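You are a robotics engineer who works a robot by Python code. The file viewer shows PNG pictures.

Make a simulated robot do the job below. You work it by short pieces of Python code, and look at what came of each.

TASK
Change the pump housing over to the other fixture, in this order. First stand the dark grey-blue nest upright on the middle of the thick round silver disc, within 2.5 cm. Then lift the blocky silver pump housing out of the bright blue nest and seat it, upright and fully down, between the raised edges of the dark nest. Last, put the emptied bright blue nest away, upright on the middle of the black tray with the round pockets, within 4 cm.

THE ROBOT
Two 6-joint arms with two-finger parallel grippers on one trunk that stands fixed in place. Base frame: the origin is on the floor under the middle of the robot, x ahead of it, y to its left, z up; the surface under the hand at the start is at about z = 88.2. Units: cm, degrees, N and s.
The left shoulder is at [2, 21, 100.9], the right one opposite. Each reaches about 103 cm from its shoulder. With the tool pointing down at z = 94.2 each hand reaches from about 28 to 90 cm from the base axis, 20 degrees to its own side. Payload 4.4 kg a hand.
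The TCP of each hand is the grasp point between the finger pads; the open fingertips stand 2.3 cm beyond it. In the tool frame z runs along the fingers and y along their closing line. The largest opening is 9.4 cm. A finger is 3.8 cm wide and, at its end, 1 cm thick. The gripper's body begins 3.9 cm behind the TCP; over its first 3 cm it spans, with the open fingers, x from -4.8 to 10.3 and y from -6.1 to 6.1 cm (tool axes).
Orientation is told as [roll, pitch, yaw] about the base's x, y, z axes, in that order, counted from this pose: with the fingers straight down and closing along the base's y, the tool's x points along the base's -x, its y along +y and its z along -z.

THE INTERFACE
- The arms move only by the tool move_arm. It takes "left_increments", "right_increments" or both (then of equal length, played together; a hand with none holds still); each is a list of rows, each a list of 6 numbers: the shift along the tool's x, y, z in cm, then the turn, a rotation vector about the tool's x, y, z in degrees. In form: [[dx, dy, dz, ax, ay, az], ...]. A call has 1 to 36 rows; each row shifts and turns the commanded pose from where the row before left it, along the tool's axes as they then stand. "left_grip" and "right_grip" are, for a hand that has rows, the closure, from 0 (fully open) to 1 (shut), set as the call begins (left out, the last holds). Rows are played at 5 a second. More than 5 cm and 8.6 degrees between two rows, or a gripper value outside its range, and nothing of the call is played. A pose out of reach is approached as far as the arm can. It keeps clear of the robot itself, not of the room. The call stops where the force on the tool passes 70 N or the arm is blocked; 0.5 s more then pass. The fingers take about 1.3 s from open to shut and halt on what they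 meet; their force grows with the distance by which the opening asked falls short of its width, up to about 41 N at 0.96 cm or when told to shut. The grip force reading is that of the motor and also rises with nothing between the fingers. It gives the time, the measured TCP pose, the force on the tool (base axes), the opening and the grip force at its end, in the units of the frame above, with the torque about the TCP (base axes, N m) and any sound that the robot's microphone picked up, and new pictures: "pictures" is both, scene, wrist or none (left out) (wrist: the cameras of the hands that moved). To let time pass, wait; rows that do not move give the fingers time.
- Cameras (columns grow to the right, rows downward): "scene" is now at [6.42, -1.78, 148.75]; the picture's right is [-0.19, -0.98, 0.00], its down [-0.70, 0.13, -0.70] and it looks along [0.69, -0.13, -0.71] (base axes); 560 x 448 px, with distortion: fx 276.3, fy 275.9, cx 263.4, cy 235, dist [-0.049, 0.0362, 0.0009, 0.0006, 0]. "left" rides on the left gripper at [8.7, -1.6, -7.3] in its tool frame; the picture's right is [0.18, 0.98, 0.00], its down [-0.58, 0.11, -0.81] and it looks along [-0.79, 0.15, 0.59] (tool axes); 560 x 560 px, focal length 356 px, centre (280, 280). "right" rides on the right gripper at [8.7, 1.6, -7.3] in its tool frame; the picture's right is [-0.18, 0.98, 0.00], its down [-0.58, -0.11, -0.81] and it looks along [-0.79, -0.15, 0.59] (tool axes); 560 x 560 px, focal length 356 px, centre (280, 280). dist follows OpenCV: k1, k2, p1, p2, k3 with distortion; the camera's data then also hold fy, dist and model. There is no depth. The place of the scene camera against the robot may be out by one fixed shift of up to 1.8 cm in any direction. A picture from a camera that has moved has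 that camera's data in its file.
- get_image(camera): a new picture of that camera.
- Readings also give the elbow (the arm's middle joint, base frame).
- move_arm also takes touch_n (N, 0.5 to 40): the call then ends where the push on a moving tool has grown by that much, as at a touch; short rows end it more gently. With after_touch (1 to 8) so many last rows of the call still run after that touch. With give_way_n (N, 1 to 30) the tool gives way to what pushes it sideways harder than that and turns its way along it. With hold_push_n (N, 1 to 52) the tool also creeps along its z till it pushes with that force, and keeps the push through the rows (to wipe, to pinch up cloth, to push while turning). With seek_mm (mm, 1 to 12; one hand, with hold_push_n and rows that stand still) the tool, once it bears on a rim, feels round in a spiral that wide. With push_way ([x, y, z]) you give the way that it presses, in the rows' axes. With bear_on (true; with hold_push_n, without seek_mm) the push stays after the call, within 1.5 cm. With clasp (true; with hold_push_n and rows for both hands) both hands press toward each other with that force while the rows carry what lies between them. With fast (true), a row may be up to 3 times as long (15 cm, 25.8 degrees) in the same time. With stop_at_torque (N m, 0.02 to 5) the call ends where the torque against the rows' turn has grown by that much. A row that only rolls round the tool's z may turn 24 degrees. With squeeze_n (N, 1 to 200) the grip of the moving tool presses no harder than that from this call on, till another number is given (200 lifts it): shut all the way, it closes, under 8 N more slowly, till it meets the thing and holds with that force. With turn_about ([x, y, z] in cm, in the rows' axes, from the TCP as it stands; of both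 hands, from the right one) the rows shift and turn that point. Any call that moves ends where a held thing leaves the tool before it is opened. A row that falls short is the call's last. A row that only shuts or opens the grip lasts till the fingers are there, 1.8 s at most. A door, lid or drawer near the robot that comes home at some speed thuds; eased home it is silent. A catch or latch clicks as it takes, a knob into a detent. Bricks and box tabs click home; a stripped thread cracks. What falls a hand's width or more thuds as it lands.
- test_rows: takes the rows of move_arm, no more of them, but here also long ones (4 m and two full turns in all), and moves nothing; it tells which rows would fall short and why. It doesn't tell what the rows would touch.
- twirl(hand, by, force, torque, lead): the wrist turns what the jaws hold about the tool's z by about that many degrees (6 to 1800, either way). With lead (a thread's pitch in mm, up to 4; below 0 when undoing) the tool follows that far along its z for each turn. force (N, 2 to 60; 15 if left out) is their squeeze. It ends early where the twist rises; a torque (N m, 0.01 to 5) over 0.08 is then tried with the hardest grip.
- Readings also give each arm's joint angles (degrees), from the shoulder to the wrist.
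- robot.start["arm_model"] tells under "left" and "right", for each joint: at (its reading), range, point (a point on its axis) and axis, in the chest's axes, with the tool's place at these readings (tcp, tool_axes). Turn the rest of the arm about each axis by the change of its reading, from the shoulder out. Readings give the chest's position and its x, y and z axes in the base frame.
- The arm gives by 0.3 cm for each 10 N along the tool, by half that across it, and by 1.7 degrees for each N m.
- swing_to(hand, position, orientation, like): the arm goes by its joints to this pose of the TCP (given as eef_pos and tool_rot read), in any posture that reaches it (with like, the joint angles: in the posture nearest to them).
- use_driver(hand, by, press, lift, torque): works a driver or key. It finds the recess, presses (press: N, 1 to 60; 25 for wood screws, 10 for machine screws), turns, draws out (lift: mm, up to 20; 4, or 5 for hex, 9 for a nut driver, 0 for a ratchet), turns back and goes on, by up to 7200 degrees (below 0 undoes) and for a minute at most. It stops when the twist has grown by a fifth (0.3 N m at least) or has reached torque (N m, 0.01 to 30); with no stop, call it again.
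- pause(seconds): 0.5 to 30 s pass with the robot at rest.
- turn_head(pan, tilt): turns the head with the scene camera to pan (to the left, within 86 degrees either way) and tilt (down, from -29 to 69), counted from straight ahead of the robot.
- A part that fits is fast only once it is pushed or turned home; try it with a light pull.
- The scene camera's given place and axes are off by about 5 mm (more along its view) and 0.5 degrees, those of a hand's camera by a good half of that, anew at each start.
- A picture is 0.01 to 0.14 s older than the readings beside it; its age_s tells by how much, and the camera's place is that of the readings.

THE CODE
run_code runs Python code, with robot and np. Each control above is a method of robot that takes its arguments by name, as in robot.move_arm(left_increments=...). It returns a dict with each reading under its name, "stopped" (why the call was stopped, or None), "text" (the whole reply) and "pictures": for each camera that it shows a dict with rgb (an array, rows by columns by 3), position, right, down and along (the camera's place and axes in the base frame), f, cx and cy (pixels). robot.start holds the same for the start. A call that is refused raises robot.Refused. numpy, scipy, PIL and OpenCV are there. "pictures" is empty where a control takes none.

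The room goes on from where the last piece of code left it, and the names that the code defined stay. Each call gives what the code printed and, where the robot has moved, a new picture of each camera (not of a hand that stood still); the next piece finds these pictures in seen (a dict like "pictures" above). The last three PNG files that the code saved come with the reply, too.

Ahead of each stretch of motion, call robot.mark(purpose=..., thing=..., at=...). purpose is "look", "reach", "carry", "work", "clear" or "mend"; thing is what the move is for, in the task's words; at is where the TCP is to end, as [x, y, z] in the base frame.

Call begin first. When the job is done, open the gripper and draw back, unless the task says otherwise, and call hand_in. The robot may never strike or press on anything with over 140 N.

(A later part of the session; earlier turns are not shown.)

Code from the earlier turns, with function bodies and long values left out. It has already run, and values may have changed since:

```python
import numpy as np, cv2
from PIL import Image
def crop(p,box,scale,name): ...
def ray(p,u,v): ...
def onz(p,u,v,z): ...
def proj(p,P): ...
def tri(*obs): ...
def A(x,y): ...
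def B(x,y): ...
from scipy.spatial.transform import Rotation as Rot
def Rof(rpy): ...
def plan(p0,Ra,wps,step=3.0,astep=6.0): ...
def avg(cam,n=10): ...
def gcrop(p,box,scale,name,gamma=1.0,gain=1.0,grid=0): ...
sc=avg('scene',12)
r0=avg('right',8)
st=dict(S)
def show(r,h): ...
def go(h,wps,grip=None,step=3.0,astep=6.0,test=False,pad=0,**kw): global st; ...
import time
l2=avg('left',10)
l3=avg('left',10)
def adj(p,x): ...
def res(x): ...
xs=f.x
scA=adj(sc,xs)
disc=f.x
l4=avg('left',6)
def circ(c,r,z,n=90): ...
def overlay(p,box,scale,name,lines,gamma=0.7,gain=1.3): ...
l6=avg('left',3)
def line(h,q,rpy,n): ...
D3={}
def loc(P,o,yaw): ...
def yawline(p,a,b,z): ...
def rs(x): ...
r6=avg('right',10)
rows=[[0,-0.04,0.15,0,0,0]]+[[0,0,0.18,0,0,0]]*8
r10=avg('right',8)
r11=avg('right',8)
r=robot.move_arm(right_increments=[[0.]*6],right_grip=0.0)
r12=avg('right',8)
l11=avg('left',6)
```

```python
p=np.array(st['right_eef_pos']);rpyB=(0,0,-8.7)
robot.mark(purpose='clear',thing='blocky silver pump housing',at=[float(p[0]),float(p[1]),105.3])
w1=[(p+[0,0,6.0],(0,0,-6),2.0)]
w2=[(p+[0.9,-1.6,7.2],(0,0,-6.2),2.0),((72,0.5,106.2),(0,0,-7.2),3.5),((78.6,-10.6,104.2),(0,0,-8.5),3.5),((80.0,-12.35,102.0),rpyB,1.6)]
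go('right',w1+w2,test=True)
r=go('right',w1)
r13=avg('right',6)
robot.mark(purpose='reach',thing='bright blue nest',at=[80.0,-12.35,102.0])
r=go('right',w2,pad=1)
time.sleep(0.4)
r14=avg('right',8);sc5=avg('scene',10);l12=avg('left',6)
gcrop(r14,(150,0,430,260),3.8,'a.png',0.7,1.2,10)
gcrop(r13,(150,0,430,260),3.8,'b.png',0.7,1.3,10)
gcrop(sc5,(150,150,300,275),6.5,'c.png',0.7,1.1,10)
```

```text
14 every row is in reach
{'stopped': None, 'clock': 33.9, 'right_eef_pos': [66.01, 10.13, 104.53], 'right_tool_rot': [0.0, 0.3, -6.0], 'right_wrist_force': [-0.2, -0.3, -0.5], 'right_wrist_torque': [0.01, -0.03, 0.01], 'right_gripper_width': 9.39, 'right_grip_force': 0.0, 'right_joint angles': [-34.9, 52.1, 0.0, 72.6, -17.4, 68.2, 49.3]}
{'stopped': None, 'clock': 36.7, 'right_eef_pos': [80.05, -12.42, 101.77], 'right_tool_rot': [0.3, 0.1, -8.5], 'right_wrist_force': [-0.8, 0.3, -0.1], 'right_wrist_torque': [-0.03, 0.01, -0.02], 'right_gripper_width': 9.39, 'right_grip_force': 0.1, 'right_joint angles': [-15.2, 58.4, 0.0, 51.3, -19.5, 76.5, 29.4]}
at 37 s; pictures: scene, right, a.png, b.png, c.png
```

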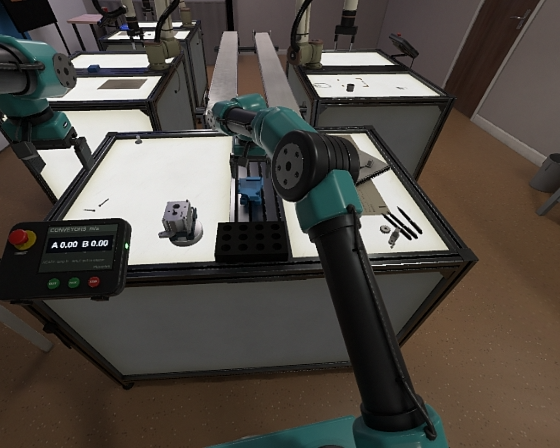

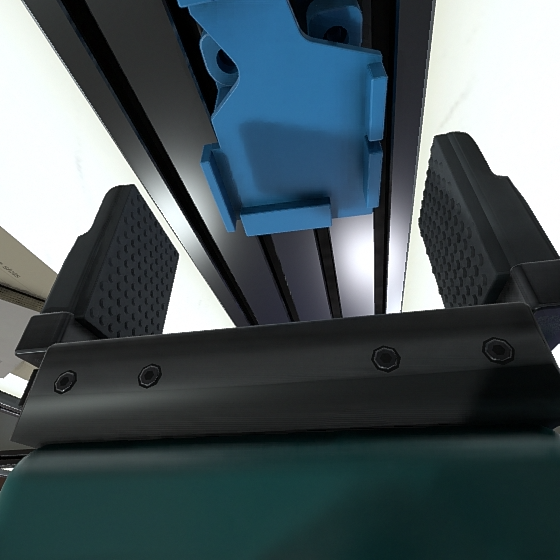

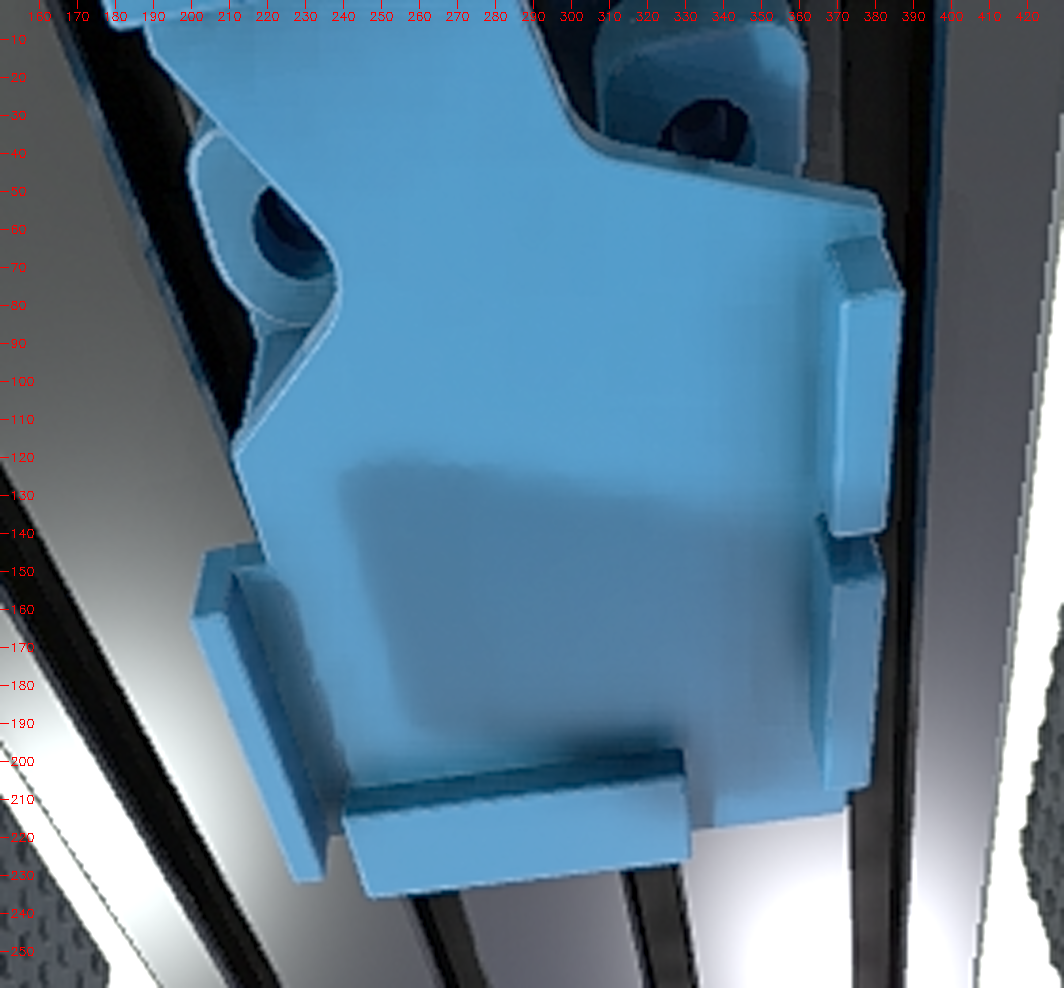

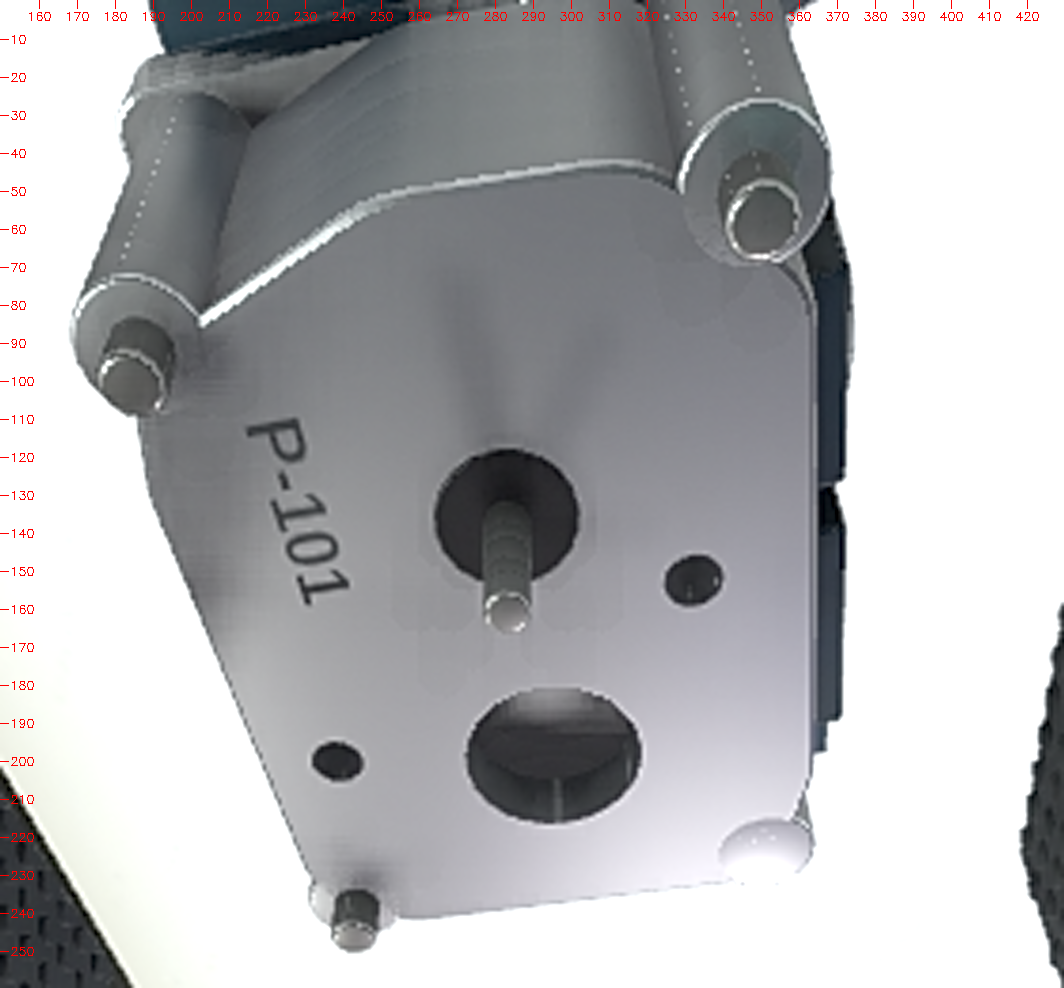

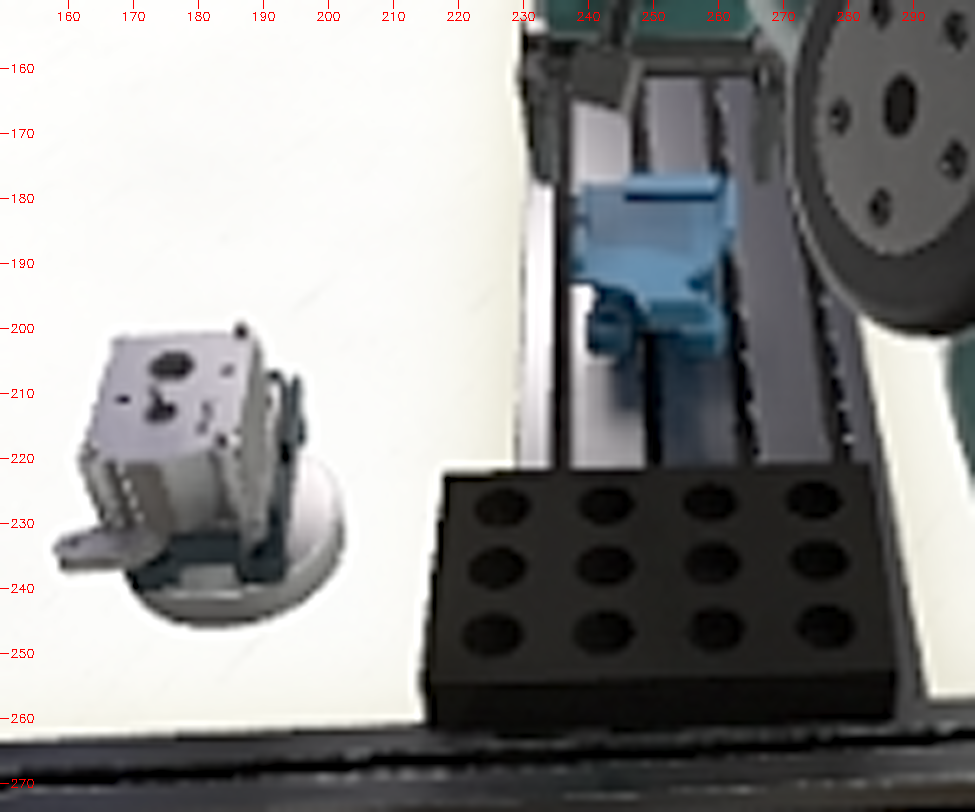

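```python
for k,uv,z in [('Lnear_o',(387.5,76),95.6),('Lgap_o',(383,139.5),95.6),('Lfar_o',(378.5,206.5),95.85),('Rnear_o',(200,161.5),95.35),('Rfar_o',(227.5,231.5),95.35),('farTinR',(240,214),95.05),('farTinL',(330,203),95.05)]:
    P=onz(r14,*uv,z);print(k,P,loc(P,np.array([74.55,-12.55,95.58]),-8.7))
print(tri((r14,200,161.5),(r0,344.7,149.5)),tri((r14,227.5,231.5),(r0,341,184.5)))
print('tray corner',tri((r6,92,187),(scA,217.8,222.3)),tri((r12,94,218),(scA,217.8,222.3)))
gcrop(r6,(0,0,140,220),4.5,'a.png',0.5,3,10)
gcrop(r13,(0,0,140,220),4.5,'b.png',0.5,3,10)
for z in (92.5,93.5,94.5):
    C=[onz(scA,*uv,z) for uv in [(217.8,222.3),(283.3,220.7),(287.3,252.7),(215.7,254.6)]];print(z,C,np.mean(C,0))
print('bottom',onz(scA,215.7,261.3,90.5),onz(scA,287,259.8,90.5))
```

```text
Lnear_o [78.58 -7.89 95.6 ] [3.28 5.22 0.02]
Lgap_o [81.1  -8.31 95.6 ] [5.83 5.18 0.02]
Lfar_o [84.54 -8.93 95.85] [9.33 5.09 0.27]
Rnear_o [ 79.67 -16.15  95.35] [ 5.6  -2.78 -0.23]
Rfar_o [ 84.11 -16.94  95.35] [10.11 -2.89 -0.23]
farTinR [ 83.41 -15.89  95.05] [ 9.26 -1.97 -0.53]
farTinL [ 84.25 -11.22  95.05] [ 9.38  2.79 -0.53]
(array([ 80.09, -16.52,  94.5 ]), [0.06, 0.06]) (array([ 84.39, -17.15,  94.92]), [0.08, 0.08])
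tray corner (array([66.28, -0.28, 93.08]), [0.07, 0.07]) (array([67.  , -0.28, 92.58]), [0.19, 0.19])
92.5 [array([66.81, -0.23, 92.5 ]), array([ 63.9 , -19.38,  92.5 ]), array([ 51.56, -17.47,  92.5 ]), array([54.41,  1.22, 92.5 ])] [59.17 -8.97 92.5 ]
93.5 [array([65.72, -0.27, 93.5 ]), array([ 62.86, -19.07,  93.5 ]), array([ 50.74, -17.2 ,  93.5 ]), array([53.54,  1.16, 93.5 ])] [58.21 -8.85 93.5 ]
94.5 [array([64.62, -0.31, 94.5 ]), array([ 61.82, -18.76,  94.5 ]), array([ 49.92, -16.93,  94.5 ]), array([52.67,  1.1 , 94.5 ])] [57.26 -8.73 94.5 ]
bottom [53.8   1.51 90.5 ] [ 50.78 -17.32  90.5 ]
at 37 s; pictures: a.png, b.png
```

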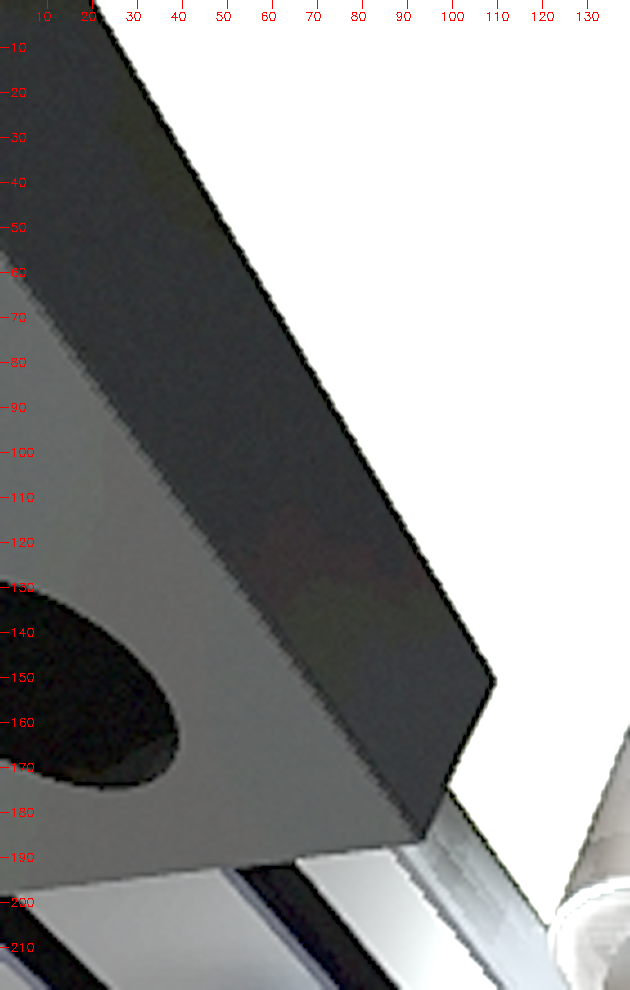

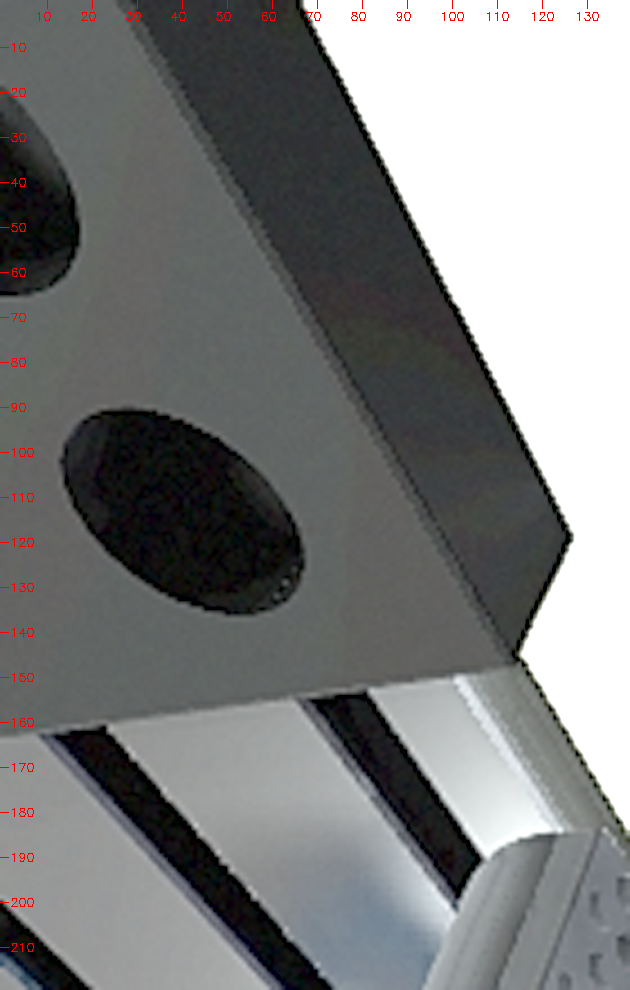

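```python
for z in (88.3,88.6,88.9,89.2):
    print(z,onz(l2,136,99.5,z),onz(l4,305,99.5,z),onz(l3,322,38,z),'foot front',onz(l2,175,71.5,z),onz(l4,400,55.5,z))
print(tri((r6,93.5,186.5),(r13,114,146.5),(scA,217.8,222.3)))
zt=93.15
C=[onz(scA,*uv,zt) for uv in [(217.8,222.3),(283.3,220.7),(287.3,252.7),(215.7,254.6)]];tc=np.mean(C,0);print(tc)
for uv in [(226.7,227.5),(242.7,227),(258.7,226.6),(274.7,226.2),(226,236.8),(242.5,236.4),(259,236),(275.5,235.6),(225.2,247),(242.3,246.6),(259.4,246.2),(276.5,245.8)]: print(loc(onz(scA,*uv,zt),tc,-8.7),end=' ')
print('\npocket dia',np.linalg.norm(onz(r13,14,100,zt)-onz(r13,66.5,127,zt)))
gcrop(r10,(0,280,110,390),8,'a.png',0.6,1.8,10)
gcrop(l6,(160,0,450,170),3.6,'b.png',0.55,2.2,10)
```

```text
88.3 [91.76 10.   88.3 ] [91.62 10.1  88.3 ] [91.95 11.35 88.3 ] foot front [89.7  12.64 88.3 ] [89.55 12.25 88.3 ]
88.6 [91.48 10.14 88.6 ] [91.21 10.06 88.6 ] [91.64 11.32 88.6 ] foot front [89.45 12.74 88.6 ] [89.23 12.13 88.6 ]
88.9 [91.2  10.28 88.9 ] [90.8  10.03 88.9 ] [91.33 11.29 88.9 ] foot front [89.21 12.83 88.9 ] [88.9  12.01 88.9 ]
89.2 [90.91 10.43 89.2 ] [90.39 10.   89.2 ] [91.03 11.26 89.2 ] foot front [88.96 12.93 89.2 ] [88.58 11.88 89.2 ]
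(array([66.37, -0.28, 92.99]), [0.03, 0.05, 0.07])
[58.55 -8.89 93.15]
[3.89 6.95 0.  ] [3.93 2.38 0.  ] [ 3.93 -2.2   0.  ] [ 3.94 -6.8   0.  ] [0.19 6.93 0.  ] [0.18 2.37 0.  ] [ 0.18 -2.2   0.  ] [ 0.18 -6.78  0.  ] [-3.6   6.92  0.  ] [-3.61  2.36  0.  ] [-3.62 -2.21  0.  ] [-3.64 -6.79  0.  ] 
pocket dia 2.528891159965747
at 37 s; pictures: a.png, b.png
```

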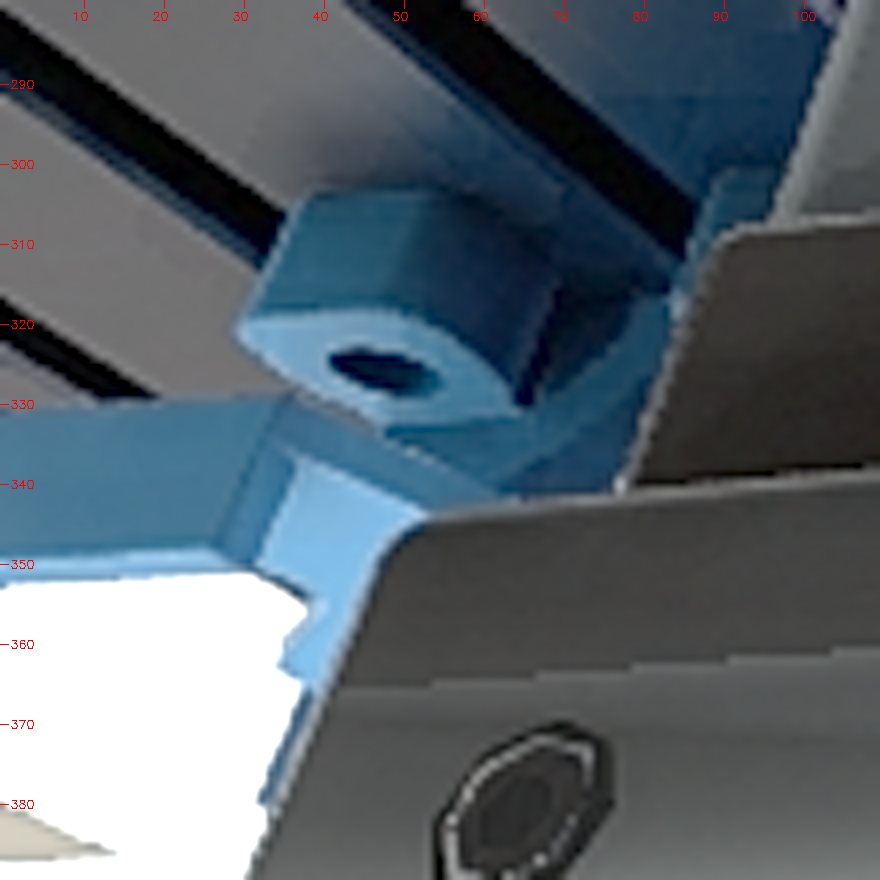

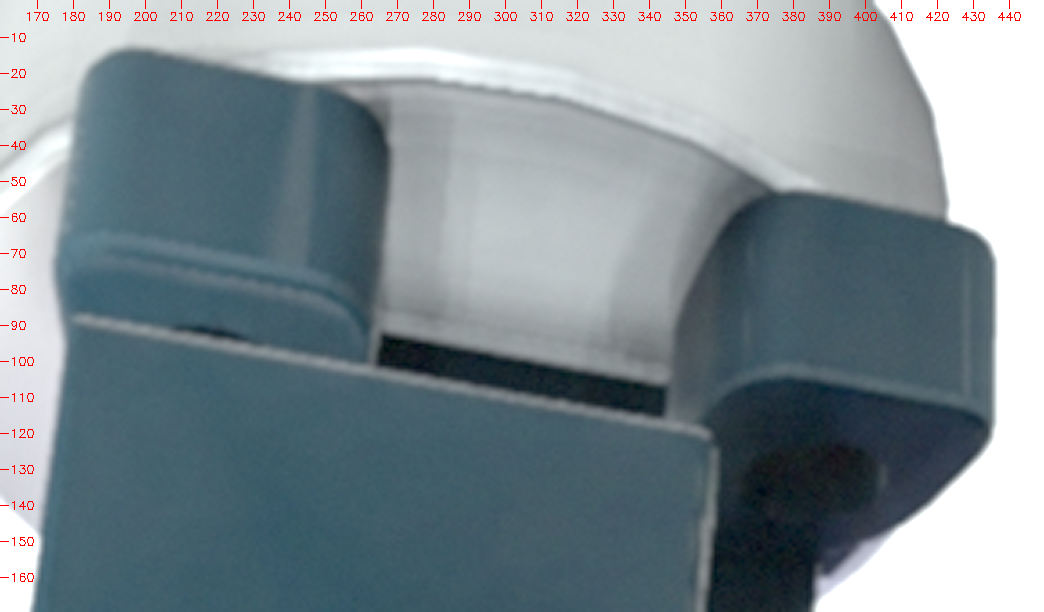

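```python
gB=np.array([81.45,-12.43,95.2]);rpyB=(0,0,-9.0)
robot.mark(purpose='reach',thing='bright blue nest',at=[float(x) for x in gB])
r=go('right',[(gB+[0,0,3.6],rpyB,1.7),(gB,rpyB,0.9)],touch_n=8)
```

```text
{'stopped': None, 'clock': 39.8, 'right_eef_pos': [81.48, -12.39, 95.44], 'right_tool_rot': [-0.3, 0.1, -9.0], 'right_wrist_force': [0.4, -0.2, -0.1], 'right_wrist_torque': [-0.02, 0.0, -0.01], 'right_gripper_width': 9.39, 'right_grip_force': 0.2, 'right_joint angles': [-13.5, 63.4, 0.0, 50.2, -20.5, 72.6, 29.8]}
at 40 s; pictures: scene, right
```

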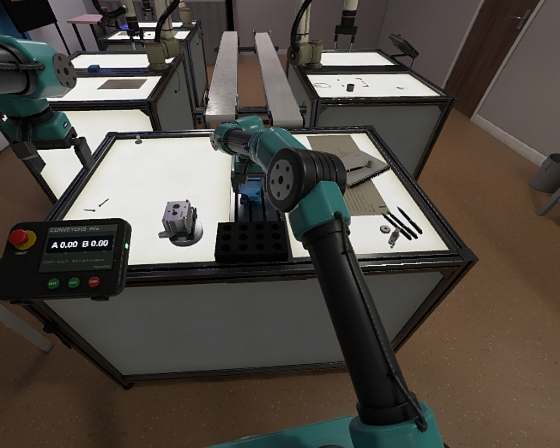

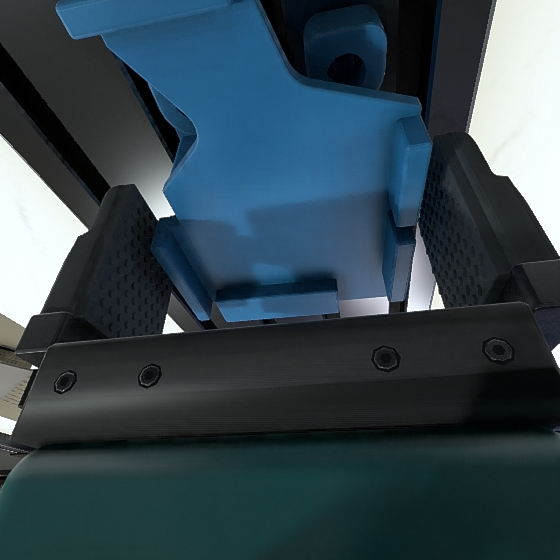

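```python
robot.mark(purpose='reach',thing='bright blue nest',at=st['right_eef_pos'])
r=robot.move_arm(right_increments=[[0.]*6],right_grip=1.0,squeeze_n=28);st.update(r);show(r,'right')
r15=avg('right',5)
pB0=np.array(st['right_eef_pos'])
pB=np.array([58.8,-8.93,pB0[2]+3.05])
wps=[(pB0+[0,0,2.0],rpyB,1.0),(pB0+[-1.5,0.2,4.8],rpyB,3.2),((74,-11.25,101.6),rpyB,3.3),((62,-9.42,101.6),rpyB,3.5),(pB+[0.8,-0.1,2.6],rpyB,2.5),(pB+[0,0,1.4],rpyB,1.0)]
go('right',wps,test=True)
```

```text
{'stopped': None, 'clock': 40.8, 'right_eef_pos': [81.47, -12.4, 95.46], 'right_tool_rot': [-0.3, 0.1, -9.0], 'right_wrist_force': [0.5, -0.5, -0.4], 'right_wrist_torque': [-0.03, -0.06, 0.0], 'right_gripper_width': 8.09, 'right_grip_force': 25.4, 'right_joint angles': [-13.5, 63.4, 0.0, 50.2, -20.6, 72.6, 29.8]}
12 every row is in reach
at 41 s; pictures: scene, right
```

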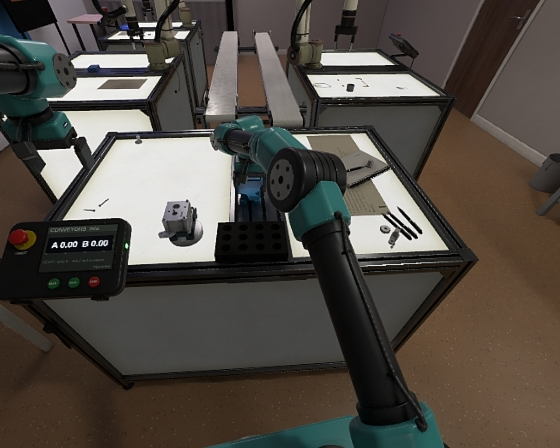

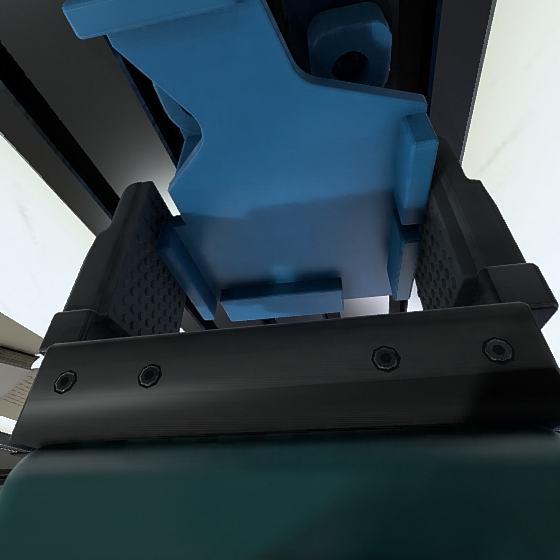

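```python
rpyB=(-0.2,0.1,-9.0)
wps=[(w[0],rpyB,w[2]) for w in wps]
robot.mark(purpose='carry',thing='bright blue nest',at=[float(x) for x in pB])
r=go('right',wps)
r16=avg('right',5);sc6=avg('scene',5)
print(np.abs(r16['f32']-r15['f32'])[60:280,220:380].mean())
gcrop(sc6,(150,150,310,285),6,'a.png',0.7,1.1,10)
```

```text
{'stopped': None, 'clock': 43.7, 'right_eef_pos': [58.83, -8.85, 99.64], 'right_tool_rot': [-0.2, 0.1, -9.0], 'right_wrist_force': [0.9, 1.4, -1.8], 'right_wrist_torque': [-0.03, 0.0, 0.0], 'right_gripper_width': 8.09, 'right_grip_force': 24.8, 'right_joint angles': [-22.9, 35.1, 0.0, 106.1, -24.5, 49.8, 49.7]}
15.991938
at 44 s; pictures: scene, right, a.png
```

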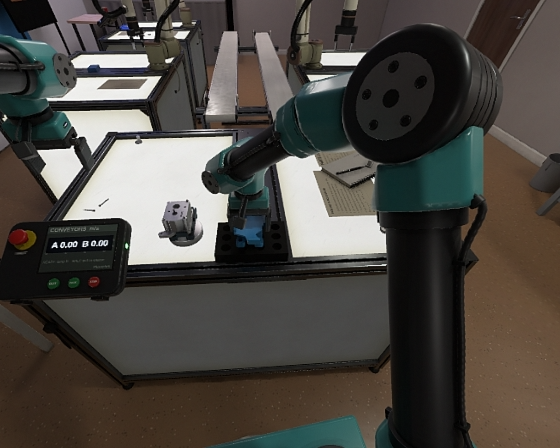

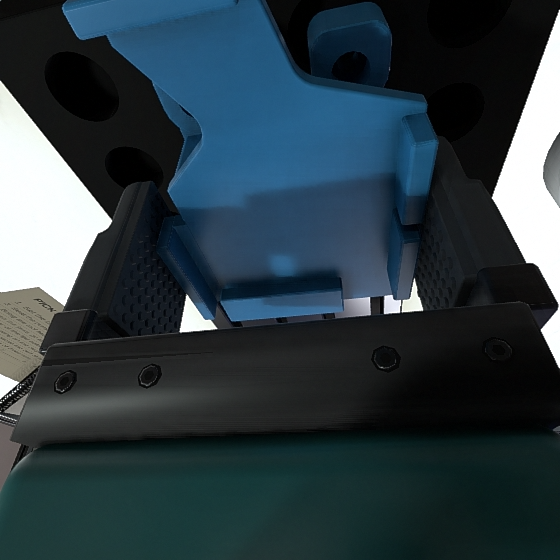

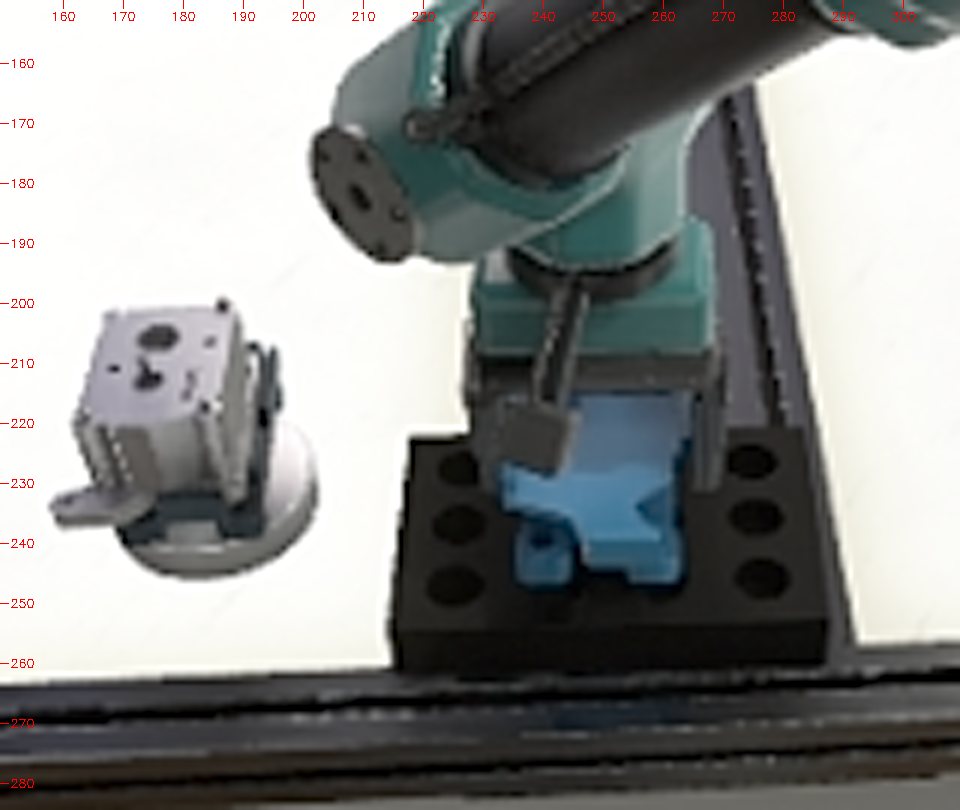

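```python
pB=np.array([58.65,-8.92,98.5])
robot.mark(purpose='carry',thing='bright blue nest',at=[float(x) for x in pB])
r=go('right',[(pB+[0,0,0.6],rpyB,0.4),(pB+[0,0,-0.8],rpyB,0.18)],touch_n=4)
```

```text
{'stopped': "stopped in row 8 (right hand): the force on the tool changed by as much as was asked; the commanded pose now lies on the row's line, as far along as the tool got", 'clock': 45.7, 'right_eef_pos': [58.63, -9.11, 98.66], 'right_tool_rot': [-0.3, 0.1, -9.0], 'right_wrist_force': [-0.7, 0.9, 0.6], 'right_wrist_torque': [0.03, 0.07, 0.0], 'right_gripper_width': 8.09, 'right_grip_force': 25.5, 'right_joint angles': [-22.5, 35.6, 0.0, 107.1, -25.2, 48.3, 50.3]}
at 46 s; pictures: scene, right
```

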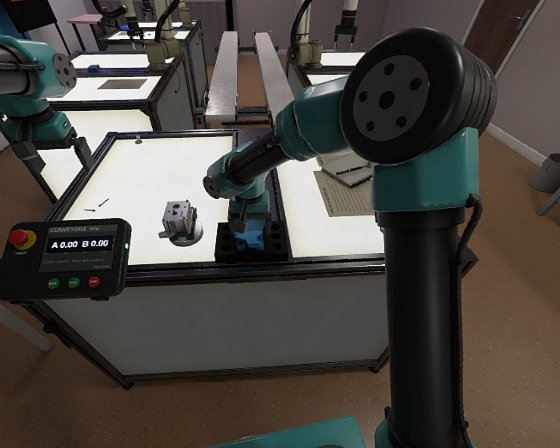

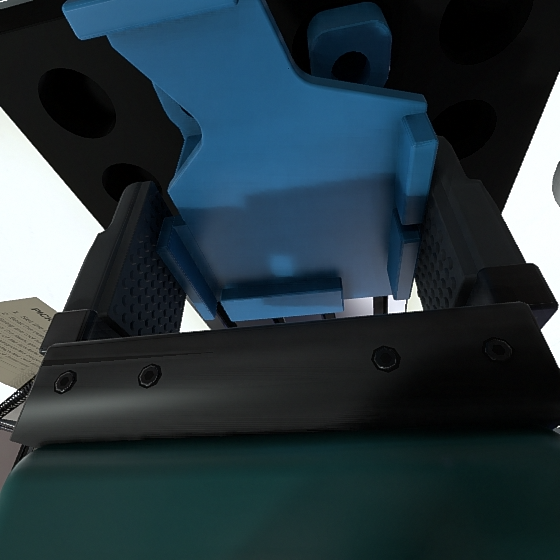

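```python
p=np.array(st['right_eef_pos'])
end=(60.5,-15,116)
w=[(p+[0,0,4.0],rpyB,1.4),(p+[0.3,-0.8,9],rpyB,2.6),(end,(0,0,-7),3.0)]
go('right',w,test=True)
robot.mark(purpose='clear',thing='bright blue nest',at=list(end))
r=robot.move_arm(right_increments=[[0.]*6],right_grip=0.0);st.update(r);show(r,'right')
r17=avg('right',3)
r=go('right',w)
time.sleep(1.0)
sc7=avg('scene',12);r18=avg('right',5);l13=avg('left',6)
gcrop(sc7,(145,185,300,275),6.8,'a.png',0.7,1.1,10)
gcrop(l13,(0,0,100,80),9,'b.png',0.6,1.6,10)
print(np.abs(sc7['f32']-sc5['f32'])[198:248,156:204].mean())
```

```text
9 every row is in reach
{'stopped': None, 'clock': 46.2, 'right_eef_pos': [58.62, -9.11, 98.66], 'right_tool_rot': [-0.3, 0.1, -9.0], 'right_wrist_force': [0.4, -0.5, 1.0], 'right_wrist_torque': [0.03, 0.0, -0.01], 'right_gripper_width': 9.38, 'right_grip_force': 0.1, 'right_joint angles': [-22.5, 35.6, 0.0, 107.1, -25.2, 48.3, 50.3]}
{'stopped': None, 'clock': 48.5, 'right_eef_pos': [60.55, -15.02, 115.86], 'right_tool_rot': [0.6, -0.1, -7.1], 'right_wrist_force': [-0.1, 0.4, 1.2], 'right_wrist_torque': [0.02, 0.03, 0.0], 'right_gripper_width': 9.38, 'right_grip_force': 0.0, 'right_joint angles': [-22.3, 26.5, 0.0, 90.7, -19.1, 71.3, 36.8]}
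4.62616
at 48 s; pictures: scene, right, a.png, b.png
```

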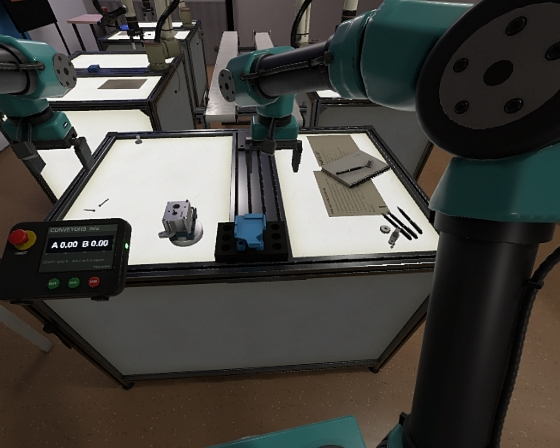

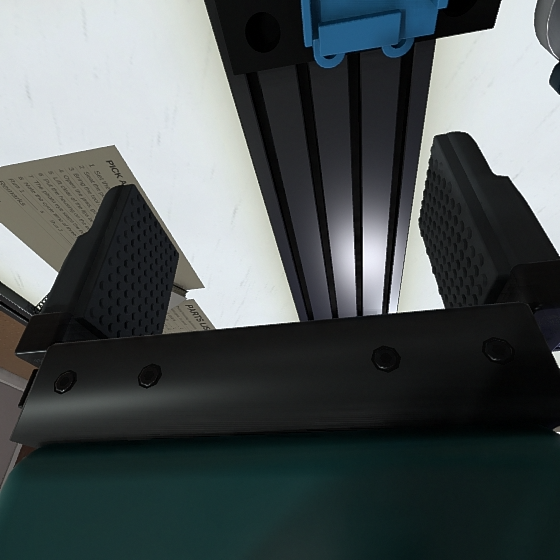

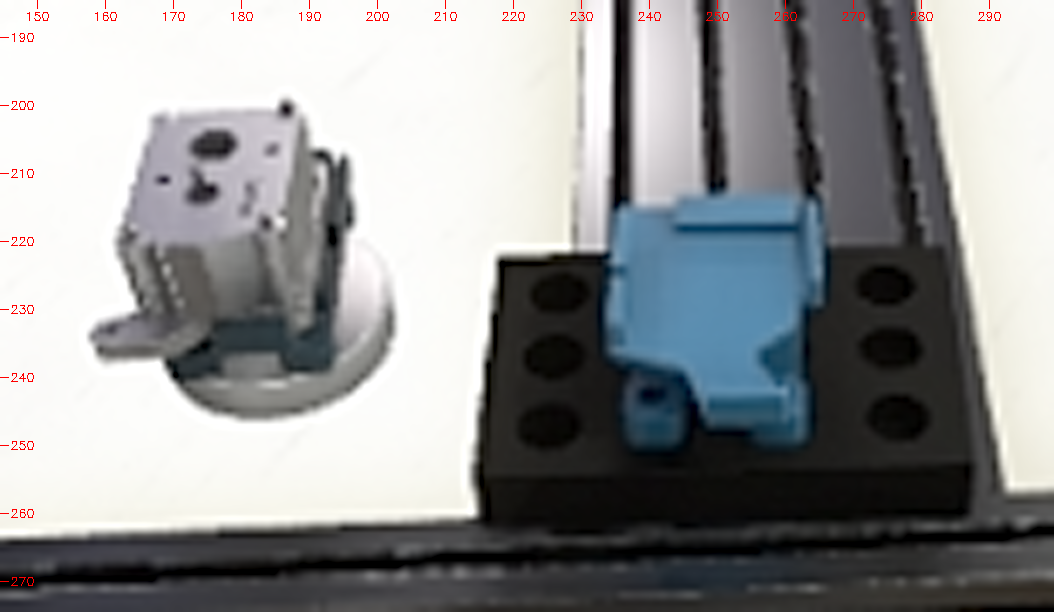

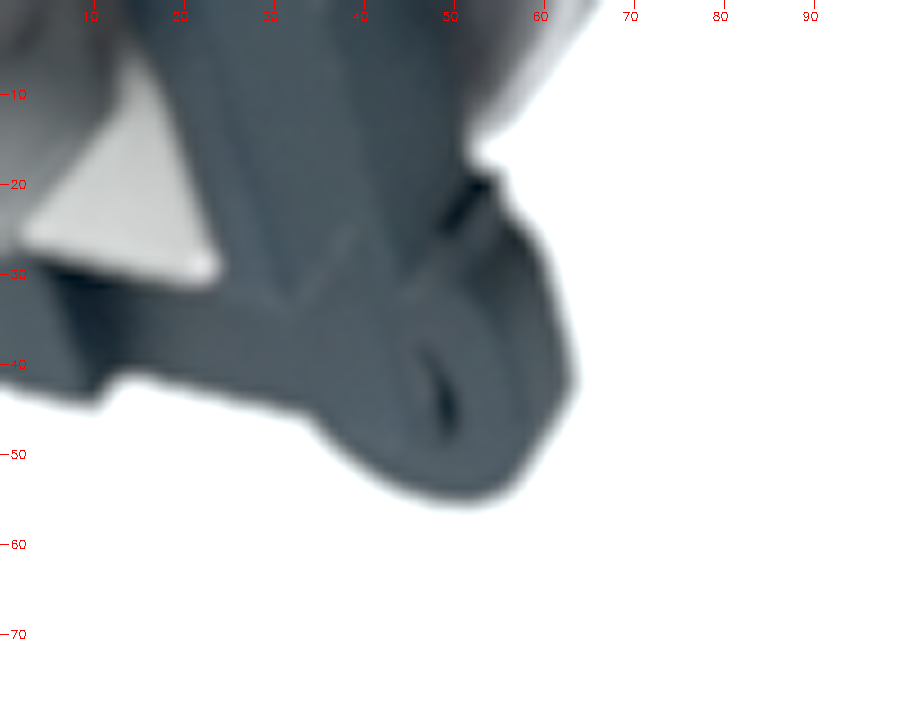

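```python
s=adj(sc7,xs)
# dark nest: near-edge to far-foot extent, centre from model
o=D3['nearTL_i'];c=o+Rot.from_euler('z',-6,degrees=True).apply([6.15,-0.4,0]);cb=o+Rot.from_euler('z',-6,degrees=True).apply([7.3,-0.4,0])
print('dark nest outline centre / base centre off disc',np.linalg.norm(c[:2]-disc[:2]),np.linalg.norm(cb[:2]-disc[:2]))
print('dark right wall far corner now',onz(s,195.3,207.5,95.65),'before',D3['Rfar_o'])
fl=onz(s,237,250.5,93.15);fr=onz(s,263,250,93.15);m=(fl+fr)/2;cB=m+Rot.from_euler('z',-9,degrees=True).apply([5.6,0,0])
print('blue base centre',cB,'tray centre',tc,np.linalg.norm(cB[:2]-tc[:2]))
print('housing top',tri((s,175.7,205.6),(r13,295.5,198.5)),tri((s,184.6,206.4),(r13,238.4,199.8)),tri((s,168.4,211),(r13,332.2,152.2)))
a=np.hstack([gcrop(sc,(60,120,440,300),2.6,None)]);b=gcrop(sc7,(60,120,440,300),2.6,None)
Image.fromarray(np.vstack([a,b])).save('a.png')
```

```text
dark nest outline centre / base centre off disc 0.473818851466774 0.6852443806037238
dark right wall far corner now [71.04  5.73 95.65] before [71.31  5.54 95.62]
blue base centre [59.21 -8.71 93.15] tray centre [58.55 -8.89 93.15] 0.6892486174680348
housing top (array([ 67.34,  10.33, 100.11]), [0.01, 0.01]) (array([66.82,  7.94, 99.92]), [0.03, 0.03]) (array([65.68, 12.22, 99.92]), [0.03, 0.03])
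at 48 s; pictures: a.png
```

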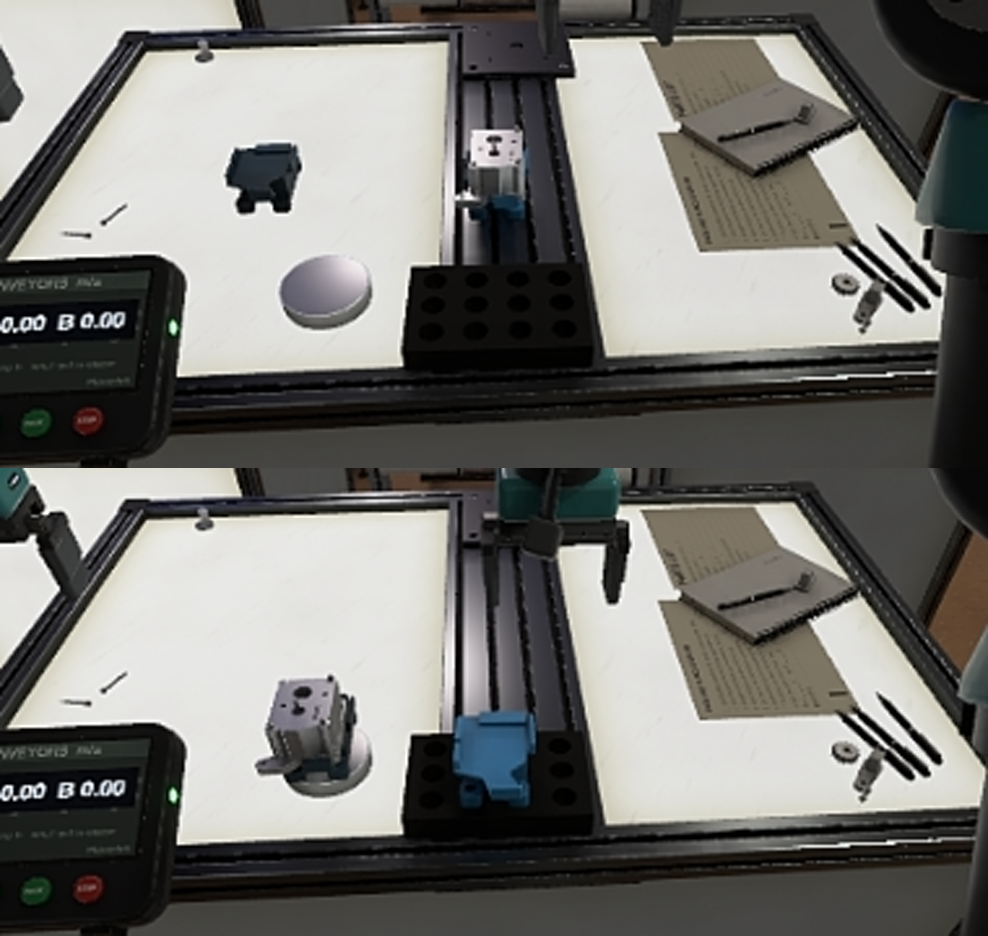

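Request:
hand_in()

```text
Handed in.
```

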